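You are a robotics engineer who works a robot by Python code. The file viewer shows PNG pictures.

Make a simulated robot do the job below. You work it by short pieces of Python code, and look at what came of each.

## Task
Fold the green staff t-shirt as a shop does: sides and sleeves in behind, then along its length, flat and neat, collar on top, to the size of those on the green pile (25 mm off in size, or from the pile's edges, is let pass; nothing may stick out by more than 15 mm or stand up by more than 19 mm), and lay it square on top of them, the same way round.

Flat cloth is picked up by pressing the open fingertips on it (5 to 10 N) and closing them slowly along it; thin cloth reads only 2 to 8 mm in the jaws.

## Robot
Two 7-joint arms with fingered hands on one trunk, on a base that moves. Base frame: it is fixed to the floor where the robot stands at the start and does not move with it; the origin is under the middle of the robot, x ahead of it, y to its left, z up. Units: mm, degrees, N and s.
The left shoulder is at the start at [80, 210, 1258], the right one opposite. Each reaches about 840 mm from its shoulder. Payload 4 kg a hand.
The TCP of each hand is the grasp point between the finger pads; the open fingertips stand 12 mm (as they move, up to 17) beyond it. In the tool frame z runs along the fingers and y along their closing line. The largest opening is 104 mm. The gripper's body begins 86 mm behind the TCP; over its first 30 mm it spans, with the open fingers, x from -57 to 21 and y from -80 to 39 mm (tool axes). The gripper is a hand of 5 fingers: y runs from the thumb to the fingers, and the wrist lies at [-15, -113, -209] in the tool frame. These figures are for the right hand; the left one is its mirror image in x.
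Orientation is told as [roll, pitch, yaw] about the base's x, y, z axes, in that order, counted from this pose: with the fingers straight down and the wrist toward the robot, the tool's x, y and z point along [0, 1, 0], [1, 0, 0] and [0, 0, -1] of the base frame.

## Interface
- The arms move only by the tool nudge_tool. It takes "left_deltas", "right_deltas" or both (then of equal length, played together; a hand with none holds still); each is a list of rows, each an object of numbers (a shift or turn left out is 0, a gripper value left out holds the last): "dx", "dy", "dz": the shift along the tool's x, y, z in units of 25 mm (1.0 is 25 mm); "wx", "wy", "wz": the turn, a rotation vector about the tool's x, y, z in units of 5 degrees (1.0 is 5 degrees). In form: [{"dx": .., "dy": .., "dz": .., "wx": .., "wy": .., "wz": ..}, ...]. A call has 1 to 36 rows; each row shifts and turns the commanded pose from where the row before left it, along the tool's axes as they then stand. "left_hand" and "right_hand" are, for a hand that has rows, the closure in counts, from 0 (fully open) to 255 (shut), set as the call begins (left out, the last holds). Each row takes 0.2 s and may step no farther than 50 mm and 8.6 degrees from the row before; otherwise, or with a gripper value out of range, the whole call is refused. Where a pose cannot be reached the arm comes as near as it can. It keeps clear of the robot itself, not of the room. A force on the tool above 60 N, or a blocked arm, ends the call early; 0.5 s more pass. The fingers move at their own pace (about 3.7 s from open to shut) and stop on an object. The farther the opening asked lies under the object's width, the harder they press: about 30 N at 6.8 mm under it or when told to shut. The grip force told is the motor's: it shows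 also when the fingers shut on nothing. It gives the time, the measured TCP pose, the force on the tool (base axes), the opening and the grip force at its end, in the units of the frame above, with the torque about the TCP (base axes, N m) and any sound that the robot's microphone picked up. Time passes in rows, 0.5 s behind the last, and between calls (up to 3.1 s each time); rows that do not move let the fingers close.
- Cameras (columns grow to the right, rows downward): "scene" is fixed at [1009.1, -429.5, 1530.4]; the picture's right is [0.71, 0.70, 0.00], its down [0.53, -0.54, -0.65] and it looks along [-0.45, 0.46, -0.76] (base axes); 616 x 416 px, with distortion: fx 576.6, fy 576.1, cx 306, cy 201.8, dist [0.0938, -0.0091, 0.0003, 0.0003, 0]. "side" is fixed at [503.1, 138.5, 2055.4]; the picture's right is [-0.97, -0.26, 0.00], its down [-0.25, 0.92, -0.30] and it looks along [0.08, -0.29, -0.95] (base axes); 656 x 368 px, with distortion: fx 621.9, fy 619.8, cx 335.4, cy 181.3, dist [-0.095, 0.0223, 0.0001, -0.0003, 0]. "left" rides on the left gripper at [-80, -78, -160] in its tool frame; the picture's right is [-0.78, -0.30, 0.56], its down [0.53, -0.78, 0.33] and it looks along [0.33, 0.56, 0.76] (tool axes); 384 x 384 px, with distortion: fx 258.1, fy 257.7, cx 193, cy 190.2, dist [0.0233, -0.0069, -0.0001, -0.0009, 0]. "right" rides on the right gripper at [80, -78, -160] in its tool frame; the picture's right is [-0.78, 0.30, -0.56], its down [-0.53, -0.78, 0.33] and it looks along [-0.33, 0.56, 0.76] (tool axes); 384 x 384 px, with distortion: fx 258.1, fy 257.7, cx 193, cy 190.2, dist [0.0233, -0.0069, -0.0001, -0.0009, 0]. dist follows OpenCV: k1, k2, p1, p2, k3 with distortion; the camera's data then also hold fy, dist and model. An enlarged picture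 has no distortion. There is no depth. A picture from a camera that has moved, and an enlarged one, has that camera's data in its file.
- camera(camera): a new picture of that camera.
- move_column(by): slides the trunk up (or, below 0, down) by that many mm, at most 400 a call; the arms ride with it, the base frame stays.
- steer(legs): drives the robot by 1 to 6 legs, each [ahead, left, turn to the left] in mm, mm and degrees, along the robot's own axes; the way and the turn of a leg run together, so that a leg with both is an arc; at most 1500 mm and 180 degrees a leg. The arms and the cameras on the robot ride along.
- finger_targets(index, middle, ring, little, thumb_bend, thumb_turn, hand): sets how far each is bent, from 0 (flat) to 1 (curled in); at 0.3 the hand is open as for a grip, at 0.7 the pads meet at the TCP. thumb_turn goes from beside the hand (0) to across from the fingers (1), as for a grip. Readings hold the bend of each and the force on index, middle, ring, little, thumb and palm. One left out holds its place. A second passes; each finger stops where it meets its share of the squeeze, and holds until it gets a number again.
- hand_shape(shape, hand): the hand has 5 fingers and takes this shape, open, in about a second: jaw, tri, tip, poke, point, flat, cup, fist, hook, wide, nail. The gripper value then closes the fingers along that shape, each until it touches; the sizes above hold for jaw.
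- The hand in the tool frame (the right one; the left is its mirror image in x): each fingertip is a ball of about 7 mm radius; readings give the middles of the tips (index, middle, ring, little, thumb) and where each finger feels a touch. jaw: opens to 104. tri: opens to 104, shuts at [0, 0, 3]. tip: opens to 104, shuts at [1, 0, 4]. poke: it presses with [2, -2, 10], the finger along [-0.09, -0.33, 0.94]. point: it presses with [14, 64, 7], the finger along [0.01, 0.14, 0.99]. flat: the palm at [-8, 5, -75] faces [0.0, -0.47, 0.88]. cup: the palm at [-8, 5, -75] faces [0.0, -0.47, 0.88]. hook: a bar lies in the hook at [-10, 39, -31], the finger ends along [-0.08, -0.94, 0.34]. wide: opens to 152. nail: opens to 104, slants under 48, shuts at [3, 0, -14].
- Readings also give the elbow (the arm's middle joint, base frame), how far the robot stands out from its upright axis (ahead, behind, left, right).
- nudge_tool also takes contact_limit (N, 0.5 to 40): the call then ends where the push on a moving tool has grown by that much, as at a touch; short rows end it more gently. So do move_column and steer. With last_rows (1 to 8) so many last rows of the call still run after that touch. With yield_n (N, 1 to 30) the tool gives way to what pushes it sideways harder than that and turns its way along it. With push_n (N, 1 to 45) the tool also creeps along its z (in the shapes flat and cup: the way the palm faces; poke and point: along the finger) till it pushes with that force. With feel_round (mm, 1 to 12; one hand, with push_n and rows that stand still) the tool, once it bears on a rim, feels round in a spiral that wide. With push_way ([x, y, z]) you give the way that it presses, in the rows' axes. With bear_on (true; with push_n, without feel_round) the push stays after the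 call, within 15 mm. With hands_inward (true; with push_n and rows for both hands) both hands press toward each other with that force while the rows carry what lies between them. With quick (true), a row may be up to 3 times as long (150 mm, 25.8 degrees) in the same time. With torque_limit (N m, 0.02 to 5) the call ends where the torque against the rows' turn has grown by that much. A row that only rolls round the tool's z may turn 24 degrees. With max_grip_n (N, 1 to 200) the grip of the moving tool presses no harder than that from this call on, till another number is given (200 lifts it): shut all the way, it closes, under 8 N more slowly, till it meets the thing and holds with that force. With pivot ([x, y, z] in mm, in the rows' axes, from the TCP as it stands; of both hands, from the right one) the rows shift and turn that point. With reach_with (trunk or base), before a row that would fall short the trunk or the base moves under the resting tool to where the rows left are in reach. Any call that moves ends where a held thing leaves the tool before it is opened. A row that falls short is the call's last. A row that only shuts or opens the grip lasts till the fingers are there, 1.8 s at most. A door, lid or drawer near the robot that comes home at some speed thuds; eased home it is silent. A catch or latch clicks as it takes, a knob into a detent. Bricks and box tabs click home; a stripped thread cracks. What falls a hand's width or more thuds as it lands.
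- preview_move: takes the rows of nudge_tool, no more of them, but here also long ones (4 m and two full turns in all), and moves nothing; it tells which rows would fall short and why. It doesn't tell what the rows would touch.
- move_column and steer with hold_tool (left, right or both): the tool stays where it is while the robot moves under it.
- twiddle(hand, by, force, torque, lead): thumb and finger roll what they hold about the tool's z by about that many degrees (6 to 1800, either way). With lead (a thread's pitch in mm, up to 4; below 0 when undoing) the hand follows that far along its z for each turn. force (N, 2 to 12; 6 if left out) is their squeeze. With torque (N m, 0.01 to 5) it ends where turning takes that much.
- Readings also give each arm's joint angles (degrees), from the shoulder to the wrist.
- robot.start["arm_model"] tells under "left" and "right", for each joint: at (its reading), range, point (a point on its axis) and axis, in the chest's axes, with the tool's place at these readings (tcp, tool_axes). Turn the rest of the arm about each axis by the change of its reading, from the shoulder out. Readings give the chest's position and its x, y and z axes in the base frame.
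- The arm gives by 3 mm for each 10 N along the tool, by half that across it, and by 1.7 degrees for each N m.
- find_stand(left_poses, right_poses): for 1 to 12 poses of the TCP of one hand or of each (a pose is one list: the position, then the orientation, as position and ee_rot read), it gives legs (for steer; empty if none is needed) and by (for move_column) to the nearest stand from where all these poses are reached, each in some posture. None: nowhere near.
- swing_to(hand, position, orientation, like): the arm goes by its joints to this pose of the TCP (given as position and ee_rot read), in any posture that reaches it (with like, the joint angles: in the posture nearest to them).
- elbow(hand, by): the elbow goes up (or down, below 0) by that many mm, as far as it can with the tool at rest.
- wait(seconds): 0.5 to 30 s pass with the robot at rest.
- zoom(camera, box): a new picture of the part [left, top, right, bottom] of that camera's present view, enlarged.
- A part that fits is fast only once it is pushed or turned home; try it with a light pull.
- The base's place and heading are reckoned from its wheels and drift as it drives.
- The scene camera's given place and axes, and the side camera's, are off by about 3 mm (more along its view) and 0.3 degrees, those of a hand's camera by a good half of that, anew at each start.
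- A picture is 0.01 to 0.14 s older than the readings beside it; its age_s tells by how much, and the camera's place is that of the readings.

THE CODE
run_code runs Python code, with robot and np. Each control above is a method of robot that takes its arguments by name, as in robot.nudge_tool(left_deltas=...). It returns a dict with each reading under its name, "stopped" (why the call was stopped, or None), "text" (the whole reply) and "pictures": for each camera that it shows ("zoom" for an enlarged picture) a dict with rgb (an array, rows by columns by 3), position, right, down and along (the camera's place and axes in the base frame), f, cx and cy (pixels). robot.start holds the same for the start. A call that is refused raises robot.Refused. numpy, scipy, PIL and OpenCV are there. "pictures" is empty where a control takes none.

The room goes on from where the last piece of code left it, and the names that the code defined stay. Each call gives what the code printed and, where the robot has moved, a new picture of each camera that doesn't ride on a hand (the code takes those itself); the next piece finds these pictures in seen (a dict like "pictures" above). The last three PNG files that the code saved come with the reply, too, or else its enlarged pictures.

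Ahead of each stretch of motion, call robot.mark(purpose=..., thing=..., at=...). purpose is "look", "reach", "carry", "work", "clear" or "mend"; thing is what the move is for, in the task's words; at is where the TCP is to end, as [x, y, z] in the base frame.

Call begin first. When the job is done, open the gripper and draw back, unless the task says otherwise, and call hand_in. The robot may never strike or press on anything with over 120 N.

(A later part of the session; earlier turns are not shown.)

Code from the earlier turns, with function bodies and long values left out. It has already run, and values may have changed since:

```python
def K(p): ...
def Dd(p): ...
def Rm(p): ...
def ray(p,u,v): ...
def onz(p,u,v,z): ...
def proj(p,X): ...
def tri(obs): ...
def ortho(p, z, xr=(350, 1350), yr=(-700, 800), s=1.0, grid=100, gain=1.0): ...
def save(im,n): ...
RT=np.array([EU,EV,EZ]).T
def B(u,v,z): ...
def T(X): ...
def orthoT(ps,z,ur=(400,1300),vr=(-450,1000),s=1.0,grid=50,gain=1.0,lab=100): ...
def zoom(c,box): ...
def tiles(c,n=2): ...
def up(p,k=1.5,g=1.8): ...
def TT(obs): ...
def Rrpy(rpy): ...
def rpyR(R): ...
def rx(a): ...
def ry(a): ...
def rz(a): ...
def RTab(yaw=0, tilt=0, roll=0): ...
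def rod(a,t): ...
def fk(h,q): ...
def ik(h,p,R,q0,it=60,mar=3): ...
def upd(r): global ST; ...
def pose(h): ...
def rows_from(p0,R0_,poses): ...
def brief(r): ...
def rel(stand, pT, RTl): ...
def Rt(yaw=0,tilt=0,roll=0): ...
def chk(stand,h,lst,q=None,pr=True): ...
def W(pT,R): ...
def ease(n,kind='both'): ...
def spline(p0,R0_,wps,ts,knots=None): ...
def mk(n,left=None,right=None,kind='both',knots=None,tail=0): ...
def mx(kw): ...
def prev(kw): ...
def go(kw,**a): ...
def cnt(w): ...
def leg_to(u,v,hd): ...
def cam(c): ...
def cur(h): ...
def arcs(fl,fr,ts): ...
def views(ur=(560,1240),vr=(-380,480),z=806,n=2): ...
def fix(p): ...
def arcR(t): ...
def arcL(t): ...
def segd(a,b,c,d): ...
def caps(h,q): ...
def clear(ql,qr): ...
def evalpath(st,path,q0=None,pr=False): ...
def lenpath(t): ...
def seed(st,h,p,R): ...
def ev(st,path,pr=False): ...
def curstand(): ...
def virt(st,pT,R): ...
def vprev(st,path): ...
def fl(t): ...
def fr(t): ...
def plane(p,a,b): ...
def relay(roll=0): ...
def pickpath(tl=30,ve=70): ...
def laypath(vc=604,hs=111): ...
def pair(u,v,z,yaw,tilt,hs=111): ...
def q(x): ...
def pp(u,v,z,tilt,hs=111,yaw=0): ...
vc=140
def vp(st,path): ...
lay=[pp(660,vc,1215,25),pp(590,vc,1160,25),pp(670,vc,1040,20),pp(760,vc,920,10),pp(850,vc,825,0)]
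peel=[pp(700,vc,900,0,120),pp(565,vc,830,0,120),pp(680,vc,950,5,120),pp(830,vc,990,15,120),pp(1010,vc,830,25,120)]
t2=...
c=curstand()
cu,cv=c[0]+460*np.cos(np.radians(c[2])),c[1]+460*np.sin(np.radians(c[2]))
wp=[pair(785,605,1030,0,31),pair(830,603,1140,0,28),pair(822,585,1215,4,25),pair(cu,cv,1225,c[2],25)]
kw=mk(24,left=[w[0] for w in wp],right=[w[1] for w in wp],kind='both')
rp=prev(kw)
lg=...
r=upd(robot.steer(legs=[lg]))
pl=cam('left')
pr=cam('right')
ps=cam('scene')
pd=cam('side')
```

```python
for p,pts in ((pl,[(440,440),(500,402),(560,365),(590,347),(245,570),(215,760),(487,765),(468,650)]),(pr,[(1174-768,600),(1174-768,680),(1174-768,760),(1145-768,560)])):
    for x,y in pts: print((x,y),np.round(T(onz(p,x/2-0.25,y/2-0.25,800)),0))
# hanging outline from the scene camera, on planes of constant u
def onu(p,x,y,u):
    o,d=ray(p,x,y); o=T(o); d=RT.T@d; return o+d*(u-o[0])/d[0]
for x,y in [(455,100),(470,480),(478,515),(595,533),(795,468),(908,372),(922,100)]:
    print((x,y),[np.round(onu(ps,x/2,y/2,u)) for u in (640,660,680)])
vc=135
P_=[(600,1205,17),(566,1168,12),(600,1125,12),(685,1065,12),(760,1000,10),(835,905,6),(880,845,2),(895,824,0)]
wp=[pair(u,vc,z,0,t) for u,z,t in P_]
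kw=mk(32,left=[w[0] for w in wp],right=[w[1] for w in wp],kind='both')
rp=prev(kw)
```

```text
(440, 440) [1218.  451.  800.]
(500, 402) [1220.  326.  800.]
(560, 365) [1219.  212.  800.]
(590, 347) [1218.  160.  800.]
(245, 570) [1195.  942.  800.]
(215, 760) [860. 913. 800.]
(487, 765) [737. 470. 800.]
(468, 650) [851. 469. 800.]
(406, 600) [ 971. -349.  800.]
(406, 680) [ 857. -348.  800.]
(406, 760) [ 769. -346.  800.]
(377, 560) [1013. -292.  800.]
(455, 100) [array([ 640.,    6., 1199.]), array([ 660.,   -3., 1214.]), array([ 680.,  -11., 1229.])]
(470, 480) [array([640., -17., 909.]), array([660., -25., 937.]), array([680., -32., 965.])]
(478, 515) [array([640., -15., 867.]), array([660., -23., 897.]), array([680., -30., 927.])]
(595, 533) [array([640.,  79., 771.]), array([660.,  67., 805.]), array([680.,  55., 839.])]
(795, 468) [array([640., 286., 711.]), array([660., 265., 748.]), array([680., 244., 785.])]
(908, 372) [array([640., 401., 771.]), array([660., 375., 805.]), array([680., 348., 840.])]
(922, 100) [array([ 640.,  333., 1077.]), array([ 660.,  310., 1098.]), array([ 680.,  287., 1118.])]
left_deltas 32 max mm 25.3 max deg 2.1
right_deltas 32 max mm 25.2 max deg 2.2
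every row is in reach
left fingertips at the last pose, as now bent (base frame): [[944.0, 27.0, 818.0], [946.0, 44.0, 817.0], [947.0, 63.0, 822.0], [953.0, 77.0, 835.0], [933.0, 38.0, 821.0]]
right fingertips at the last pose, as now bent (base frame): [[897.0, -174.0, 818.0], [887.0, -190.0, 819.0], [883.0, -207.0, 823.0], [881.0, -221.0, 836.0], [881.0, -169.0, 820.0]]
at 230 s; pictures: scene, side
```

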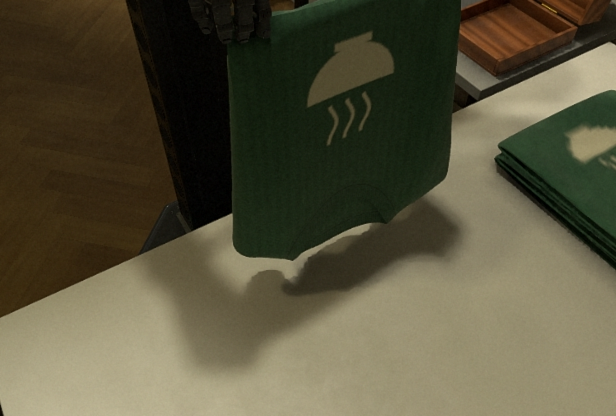

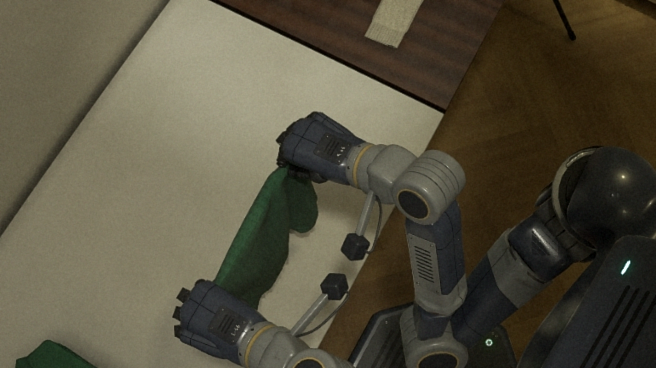

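```python
OFF=np.array([10.,4.,0.])
P_=[(600,1172,17),(562,1168,12),(590,1128,12),(700,1068,12),(790,1000,12),(870,905,11),(918,846,10),(935,824,10)]
c=curstand()
t=vp((c[0],c[1],c[2],c[3]-65),[pp(652,vc,1161,25)]+[pp(u,vc,z,t) for u,z,t in P_]); print(t)
if t.strip()=='every row is in reach':
    r=upd(robot.move_column(by=-65)); 
    wp=[pair(u,vc,z,0,t) for u,z,t in P_[:6]]
    kw=mk(30,left=[w[0] for w in wp],right=[w[1] for w in wp],kind='both',knots=np.array([0,.14,.26,.37,.58,.78,1]))
    rp=prev(kw)
    if 'every row is in reach' in rp['text']:
        r=go(kw)
        print(r['left_fingertips'],r['right_fingertips'])
        pl=cam('left'); pr=cam('right'); ps=cam('scene'); pd=cam('side')
        save(np.hstack([up(pl,2,1.3),up(pr,2,1.3)]),'lr.png'); save(up(ps,2,1.8),'s.png'); save(up(pd,2,1.8),'d.png')
```

```text
every row is in reach
left_deltas 30 max mm 29.3 max deg 1.8
right_deltas 30 max mm 29.3 max deg 1.7
every row is in reach
left fingertips at the last pose, as now bent (base frame): [[918.0, 27.0, 900.0], [921.0, 44.0, 899.0], [921.0, 62.0, 903.0], [924.0, 77.0, 916.0], [907.0, 38.0, 901.0]]
right fingertips at the last pose, as now bent (base frame): [[872.0, -175.0, 901.0], [861.0, -191.0, 901.0], [857.0, -207.0, 905.0], [852.0, -221.0, 918.0], [855.0, -170.0, 900.0]]
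stopped None t 241.2 base [231.0, 94.4, -14.8] chest [237.2, 96.4, 1256.1]
left T [880.  249.3 904.2] rpyT [  0.2 -11.1  -0.2] F [-1.5 -0.1  0.6] w 0.0 g 29.6 ff [0.0, 0.1, 0.0, 0.1, 0.0, 0.1] q [24.0, 73.8, -102.6, 67.2, 30.5, -47.2, 73.7] elb [ 545.  489. 1177.]
right T [880.7  27.5 904.9] rpyT [ -0.  -11.4   0.1] F [-1.5  0.2  1.6] w 0.0 g 30.2 ff [0.1, 0.1, 0.1, 0.1, 0.1, 0.1] q [-43.2, 52.5, 68.0, 66.3, -30.4, -45.4, -22.8] elb [ 441.  108. 1068.]
[[-7.1, 4.5, 4.6], [10.1, 3.2, 6.1], [27.7, 0.6, 0.8], [42.5, 2.3, -12.3], [0.8, -8.2, 2.5]] [[7.1, 5.6, 5.3], [-10.9, -1.2, 3.8], [-28.0, 0.7, 0.3], [-43.1, 1.7, -12.9], [7.6, -10.7, 3.6]]
at 241 s; pictures: scene, side, lr.png, s.png, d.png
```

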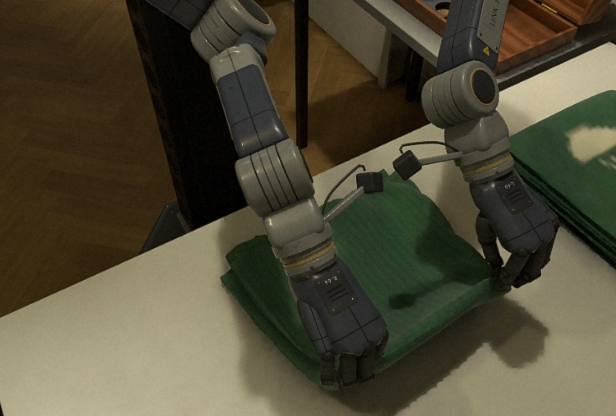

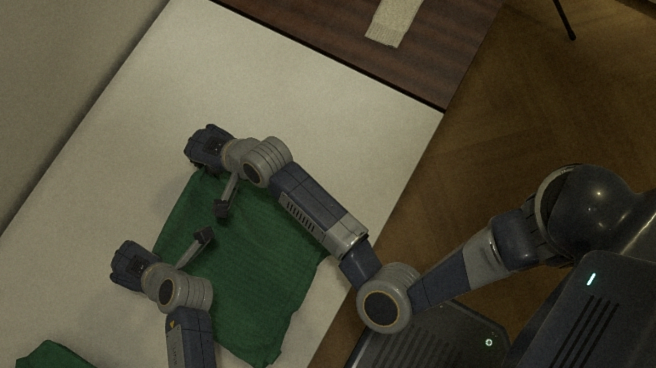

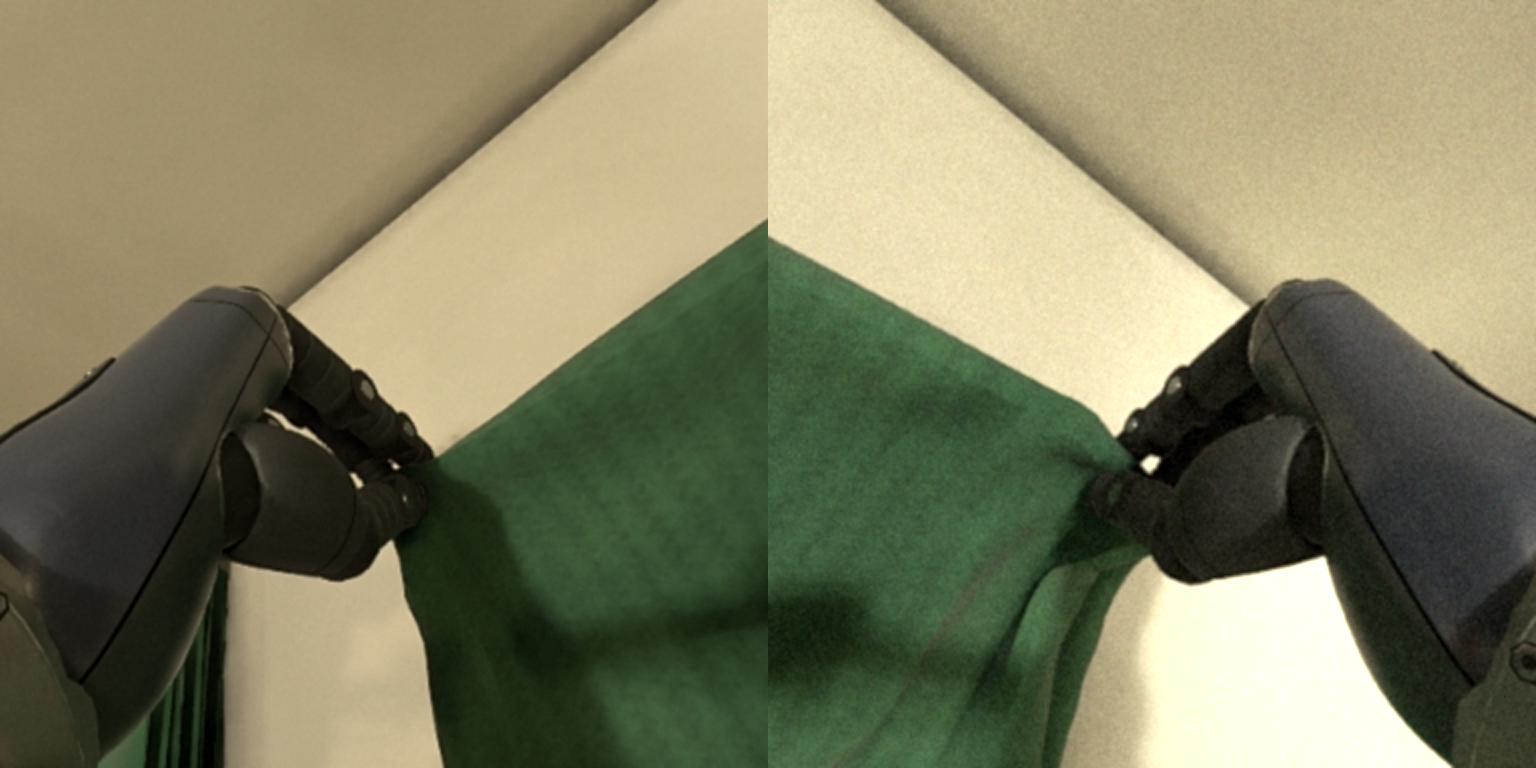

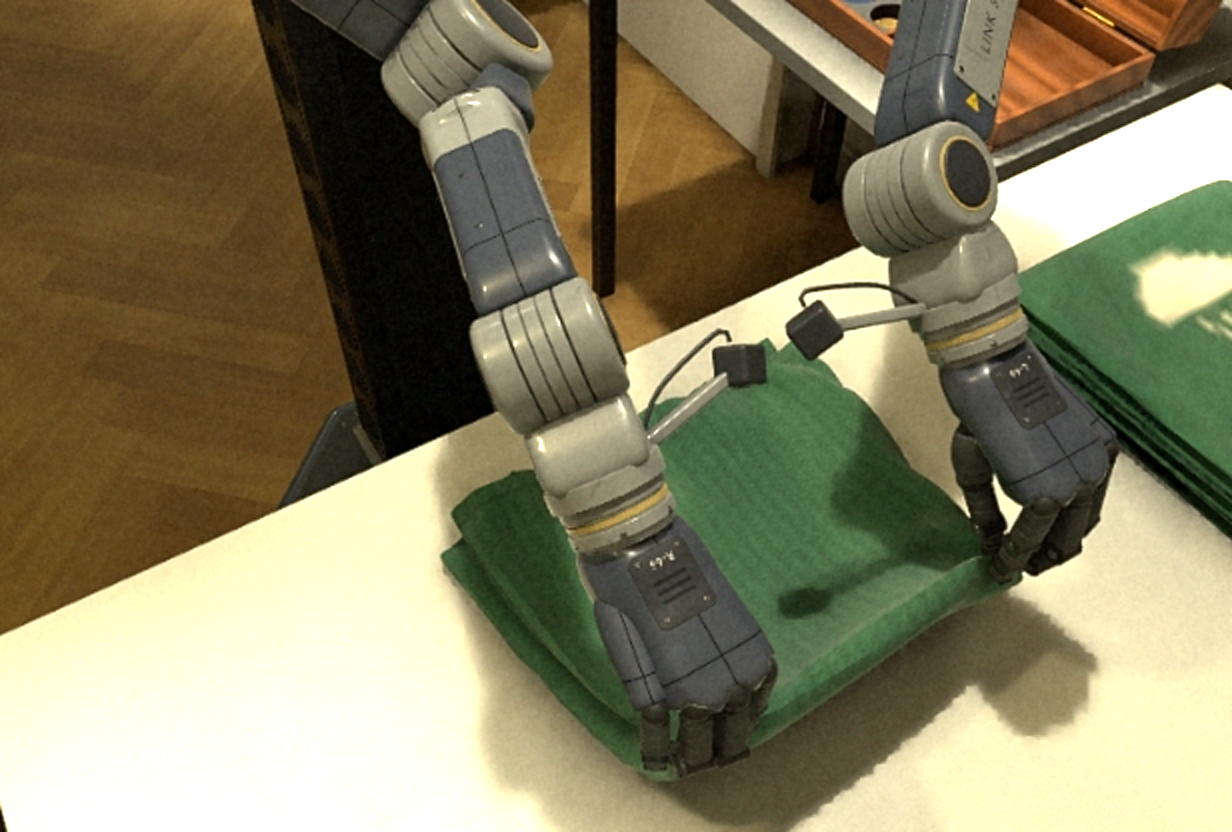

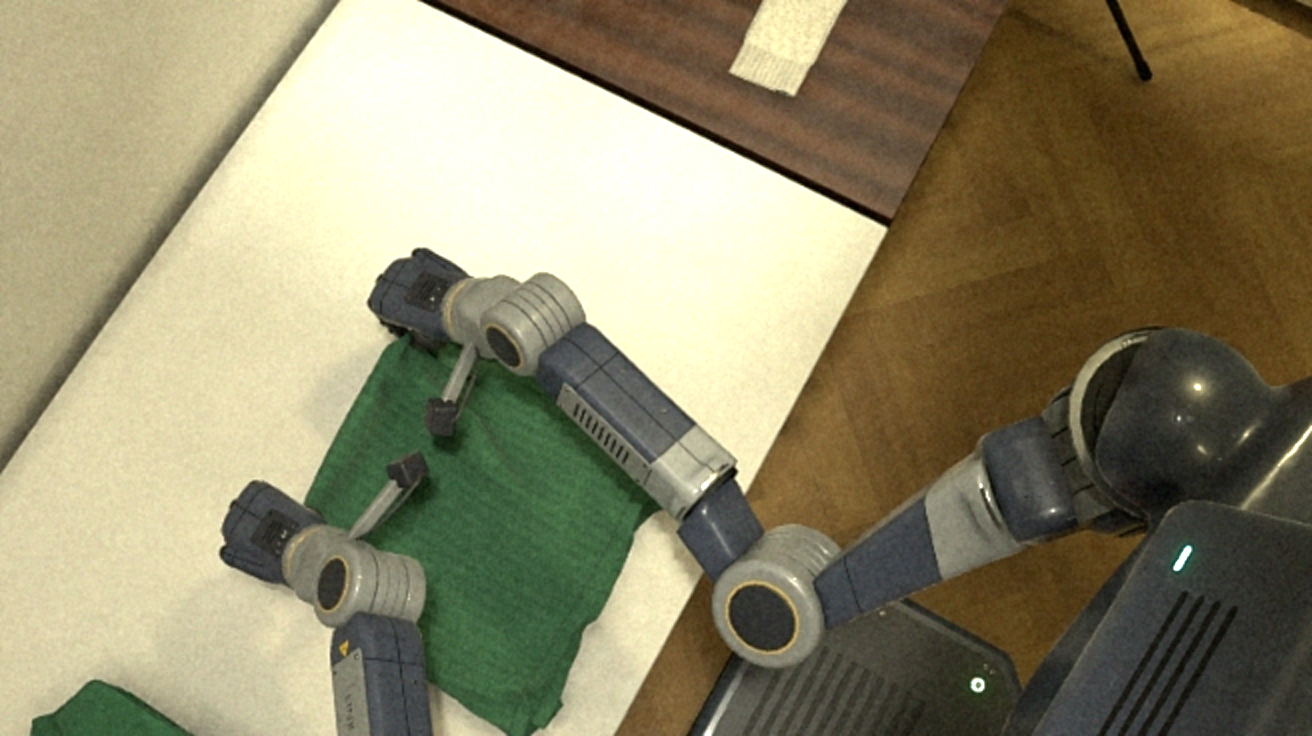

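```python
sd=tiles('side',2); sc=tiles('scene',2)
save(np.hstack([orthoT(sd,815,ur=(480,1000),vr=(-100,380),s=1.6,gain=2.1),orthoT(sc,815,ur=(480,1000),vr=(-100,380),s=1.6,gain=2.1)]),'b.png')
```

```text
at 242 s; pictures: b.png
```

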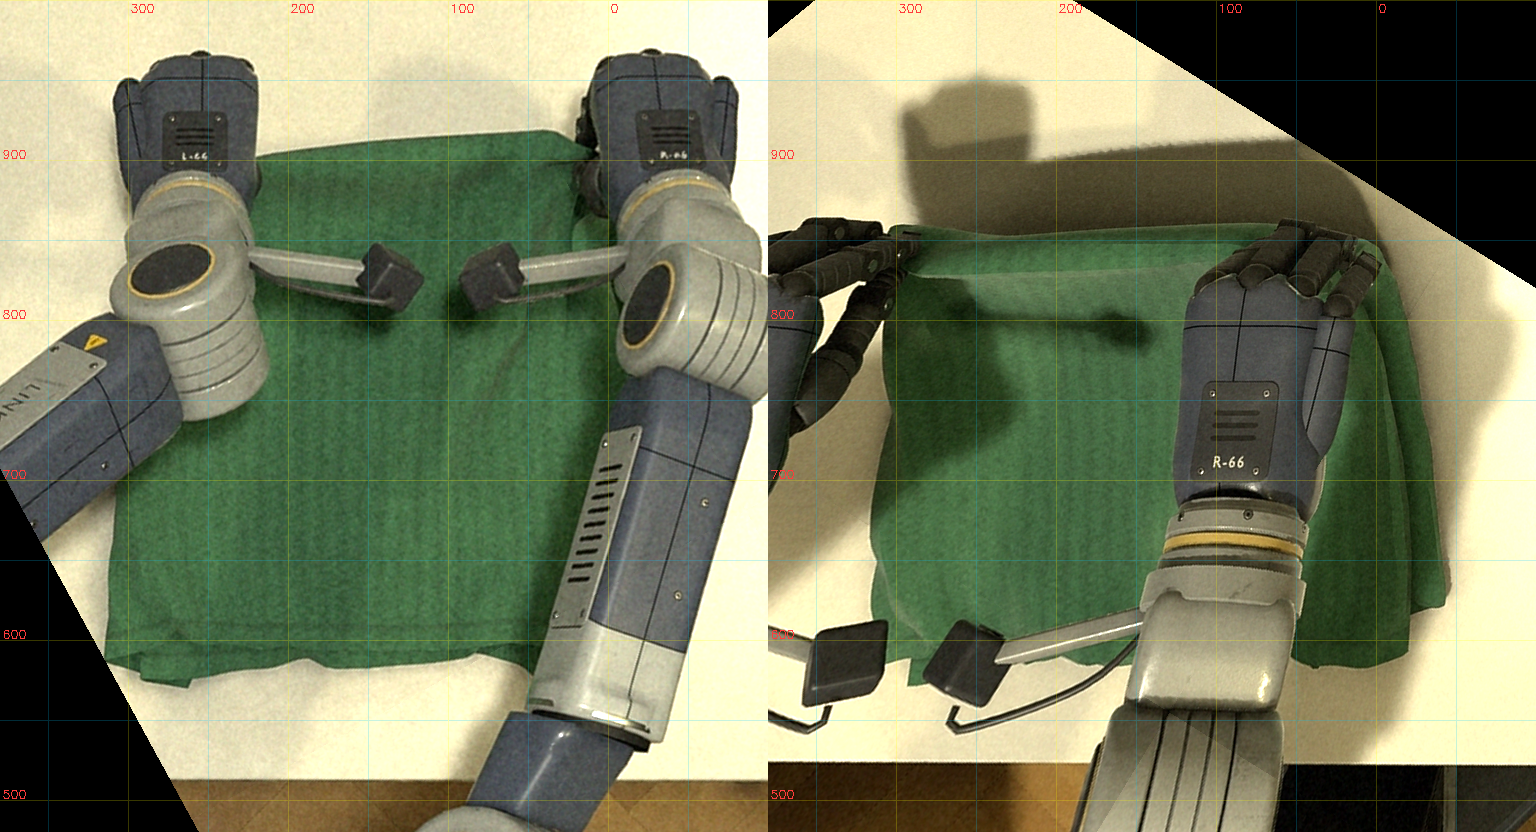

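```python
wp=[pair(900,vc,858,0,8),pair(918,vc,825,0,5)]
kw=mk(9,left=[w[0] for w in wp],right=[w[1] for w in wp],kind='both')
rp=prev(kw)
if 'every row is in reach' in rp['text']:
    r=go(kw)
    robot.mark(purpose='clear',thing='green t-shirt, folded end',at=W((800,24,930),Rt())[0].tolist())
    wp=[pair(932,vc,827,0,7),pair(936,vc,850,0,9),pair(905,vc,905,0,8),pair(800,vc,935,0,3)]
    kw=mk(20,left=[w[0] for w in wp],right=[w[1] for w in wp],kind='lin',knots=np.array([0,.4,.55,.72,1]))
    rp=prev(kw)
    if 'every row is in reach' in rp['text']:
        r=go(kw,left_hand=cnt(45),right_hand=cnt(45))
        sd=tiles('side',2); sc=tiles('scene',2)
        save(np.hstack([orthoT(sd,815,ur=(480,1000),vr=(-100,380),s=1.6,gain=2.1),orthoT(sc,815,ur=(480,1000),vr=(-100,380),s=1.6,gain=2.1)]),'b.png')
        pl=cam('left'); pr=cam('right'); save(np.hstack([up(pl,2,1.3),up(pr,2,1.3)]),'lr.png')
```

```text
left_deltas 9 max mm 14.0 max deg 1.0
right_deltas 9 max mm 14.1 max deg 1.0
every row is in reach
left fingertips at the last pose, as now bent (base frame): [[965.0, 17.0, 821.0], [967.0, 34.0, 819.0], [968.0, 52.0, 824.0], [972.0, 66.0, 837.0], [954.0, 27.0, 822.0]]
right fingertips at the last pose, as now bent (base frame): [[917.0, -185.0, 821.0], [906.0, -201.0, 821.0], [902.0, -218.0, 825.0], [899.0, -232.0, 838.0], [900.0, -180.0, 821.0]]
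stopped None t 243.9 base [231.0, 94.4, -14.8] chest [236.4, 96.2, 1256.1]
left T [928.1 249.6 826.4] rpyT [-0.  -5.2  0.1] F [-0.2  0.3  3.8] w 0.0 g 30.3 ff [0.0, 0.0, 0.1, 0.1, 0.1, 0.1] q [8.5, 67.7, -99.6, 33.2, 48.6, -33.0, 53.8] elb [ 561.  413. 1145.]
right T [928.1  27.8 825.7] rpyT [ 0.1 -4.9 -0. ] F [-2.9  0.6  2.4] w 0.0 g 29.6 ff [0.0, 0.1, 0.0, 0.0, 0.0, 0.0] q [-24.4, 58.8, 65.1, 30.4, -47.3, -33.0, -9.0] elb [ 504.   54. 1094.]
left_deltas 20 max mm 23.8 max deg 0.9
right_deltas 20 max mm 23.8 max deg 0.9
every row is in reach
left fingertips at the last pose, as now bent (base frame): [[850.0, 45.0, 929.0], [852.0, 62.0, 928.0], [853.0, 80.0, 933.0], [858.0, 94.0, 946.0], [839.0, 56.0, 932.0]]
right fingertips at the last pose, as now bent (base frame): [[802.0, -157.0, 930.0], [791.0, -173.0, 931.0], [788.0, -189.0, 935.0], [784.0, -204.0, 948.0], [786.0, -152.0, 931.0]]
stopped None t 249.1 base [231.0, 94.4, -14.8] chest [237.0, 96.6, 1255.2]
left T [810.4 250.6 934.6] rpyT [ 0.1 -2.9  0.2] F [-0.   0.5  1.4] w 45.4 g 0.0 ff [0.0, 0.1, 0.1, 0.0, 0.1, 0.1] q [29.9, 80.4, -103.2, 83.0, 42.4, -58.0, 72.6] elb [ 537.  518. 1210.]
right T [809.7  30.  934.4] rpyT [-0.  -3.  -0.2] F [ 0.4 -0.6  2.4] w 44.5 g 0.2 ff [0.1, 0.0, 0.0, 0.0, 0.0, 0.0] q [-52.4, 54.1, 71.7, 82.4, -36.0, -62.7, -23.6] elb [ 415.  136. 1074.]
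at 249 s; pictures: scene, side, b.png, lr.png
```

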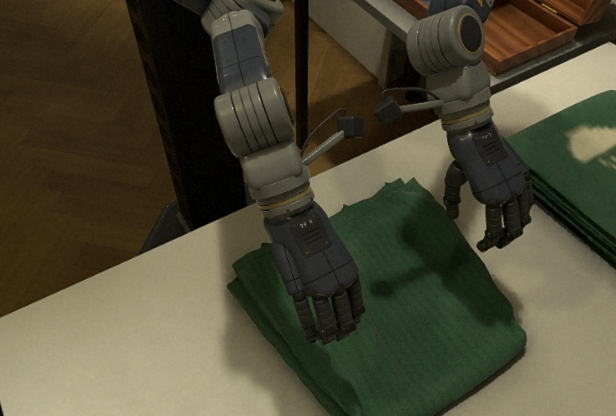

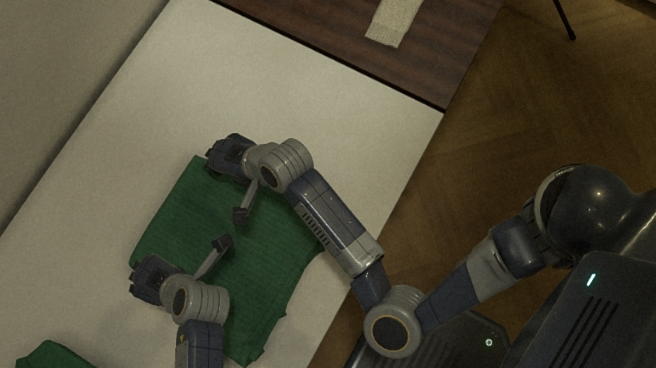

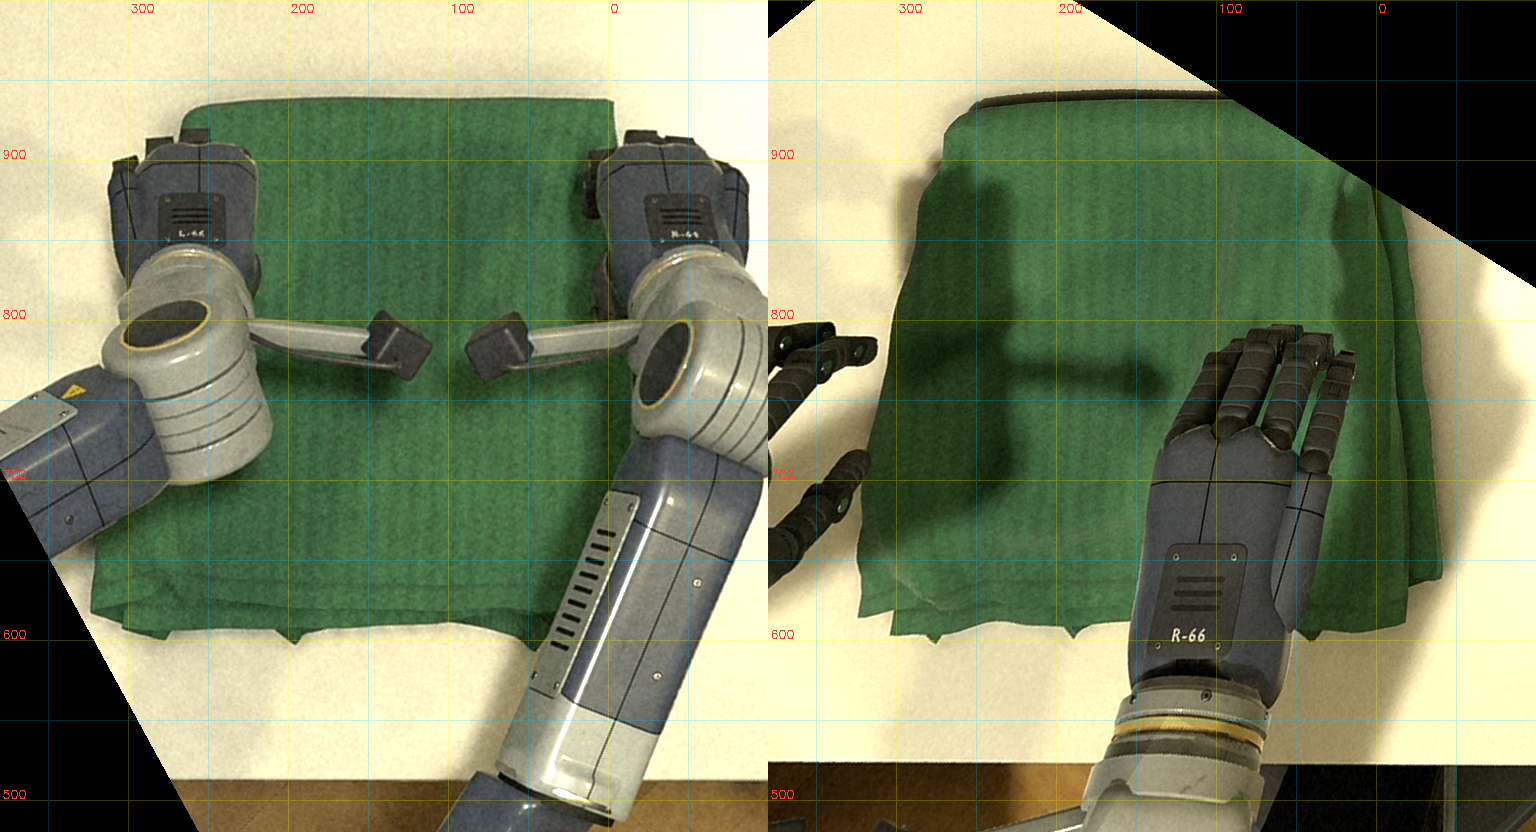

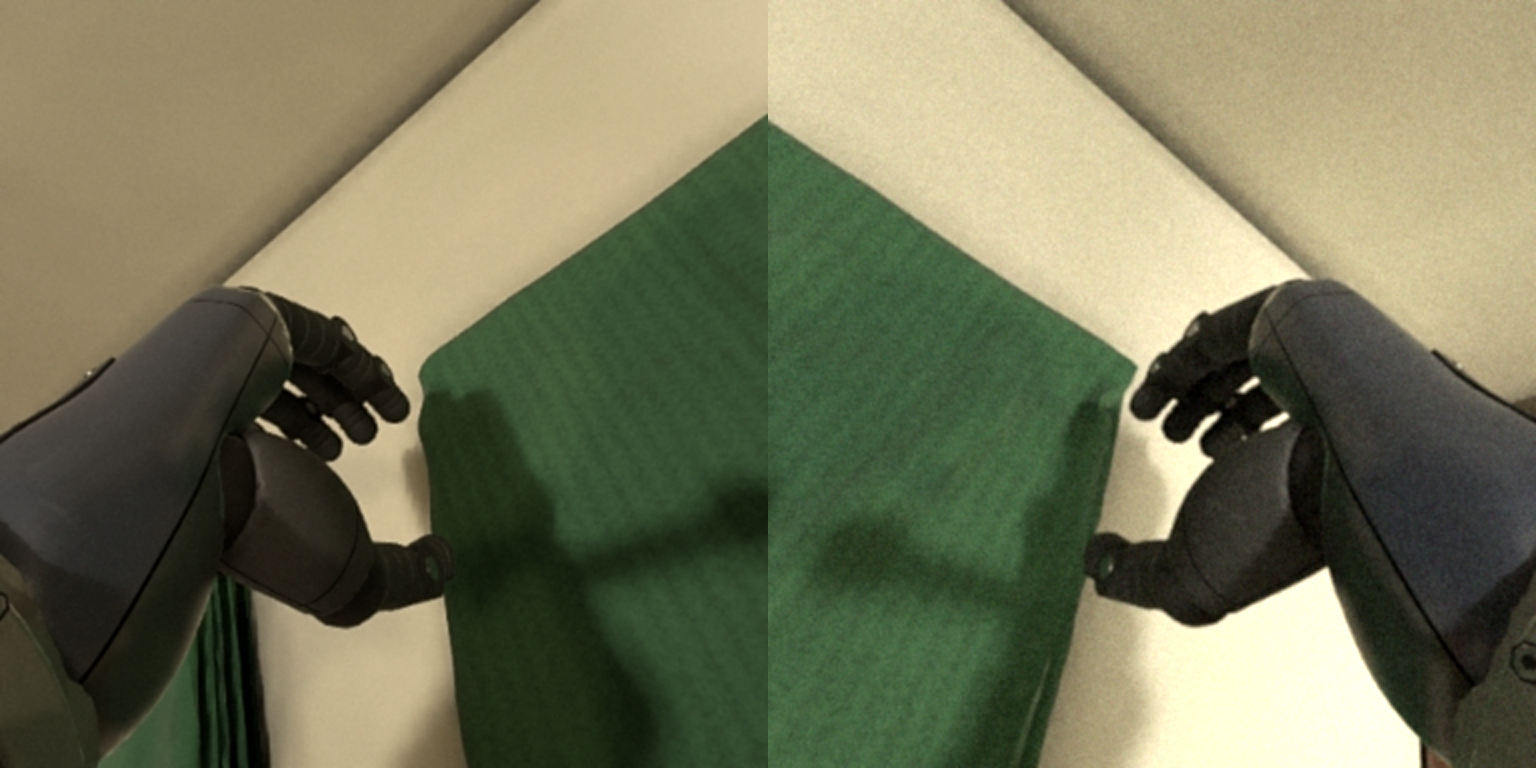

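```python
z1=zoom('scene',[365,160,455,230]); z2=zoom('scene',[210,230,300,300]); z3=zoom('side',[210,300,310,368])
save(up(z1,2,2.4),'a.png'); save(up(z2,2,3),'b.png'); save(up(z3,2,3),'c.png')
```

```text
at 249 s; pictures: a.png, b.png, c.png
```

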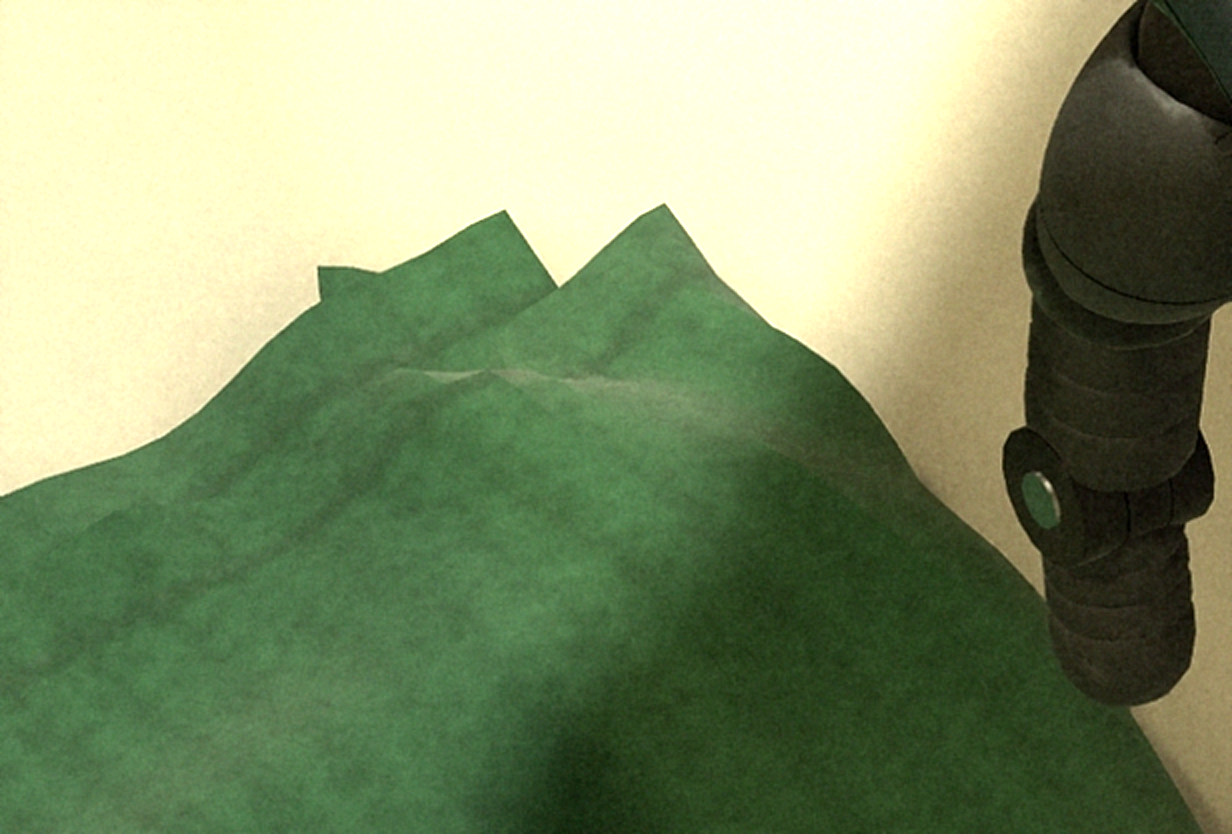

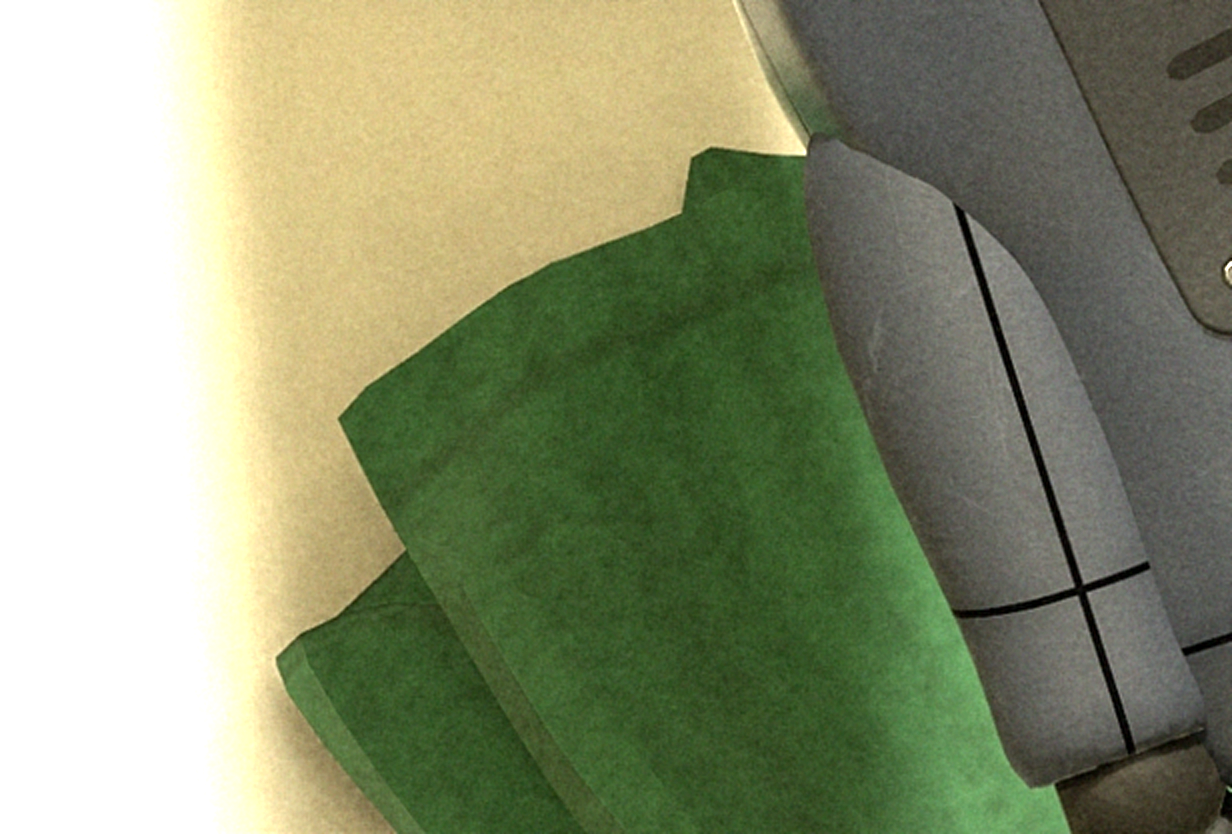

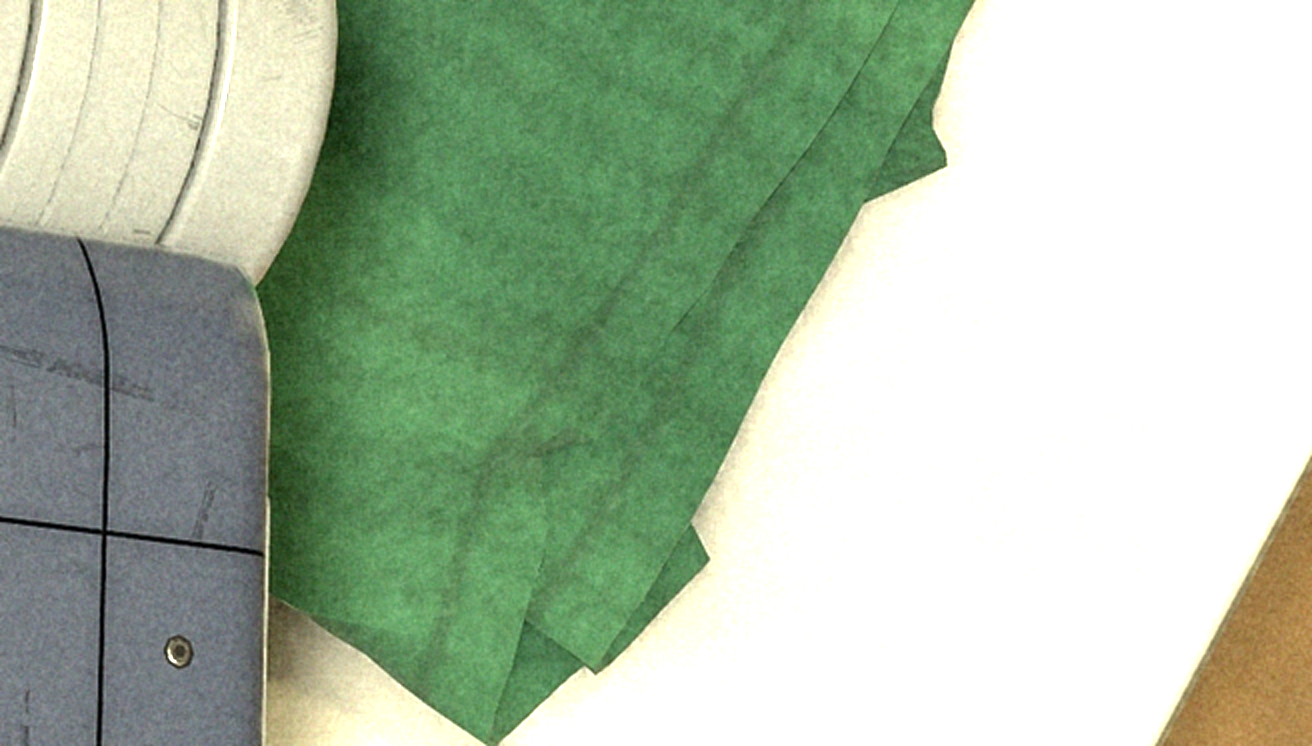

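```python
robot.mark(purpose='mend',thing='green t-shirt, hem corners, to turn the hem back',at=W((612,0,820),Rt())[0].tolist())
kw=mk(14,left=[W((690,275,915),Rt(0,10)),W((600,298,862),Rt(0,18))],right=[W((690,12,915),Rt(0,10)),W((600,0,862),Rt(0,18))])
rp=prev(kw)
if 'every row is in reach' in rp['text']:
    r=go(kw)
    pl=fix(cam('left')); pr=fix(cam('right')); save(np.hstack([up(pl,2,1.3),up(pr,2,1.3)]),'lr.png')
    zl=fix(zoom('left',[150,130,330,310])); zr=fix(zoom('right',[54,130,234,310]))
    save(up(zl,3,1.8),'zl.png'); save(up(zr,3,1.8),'zr.png')
```

```text
left_deltas 14 max mm 21.1 max deg 1.6
right_deltas 14 max mm 20.5 max deg 1.6
every row is in reach
left fingertips at the last pose, as now bent (base frame): [[691.0, 137.0, 867.0], [695.0, 154.0, 867.0], [699.0, 170.0, 870.0], [700.0, 186.0, 883.0], [636.0, 157.0, 850.0]]
right fingertips at the last pose, as now bent (base frame): [[624.0, -142.0, 868.0], [619.0, -158.0, 868.0], [615.0, -175.0, 872.0], [610.0, -189.0, 884.0], [567.0, -134.0, 851.0]]
stopped None t 253.8 base [231.0, 94.4, -14.8] chest [234.7, 96.5, 1256.2]
left T [609.4 301.2 862.4] rpyT [ -0.1 -18.   -0.3] F [0.6 0.6 1.7] w 45.4 g 0.1 ff [0.0, 0.1, 0.0, 0.0, 0.0, 0.1] q [60.5, 62.2, -141.1, 117.7, -22.0, -71.5, 105.8] elb [ 415.  598. 1130.]
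right T [610.2   2.1 863.5] rpyT [ -0.2 -17.5   0.1] F [-0.6 -0.8  0.4] w 44.5 g 0.0 ff [0.1, 0.0, 0.0, 0.1, 0.1, 0.0] q [-59.1, -26.5, 26.7, 116.7, -25.5, -49.9, 47.4] elb [ 193. -185.  996.]
at 254 s; pictures: scene, side, lr.png, zl.png, zr.png
```

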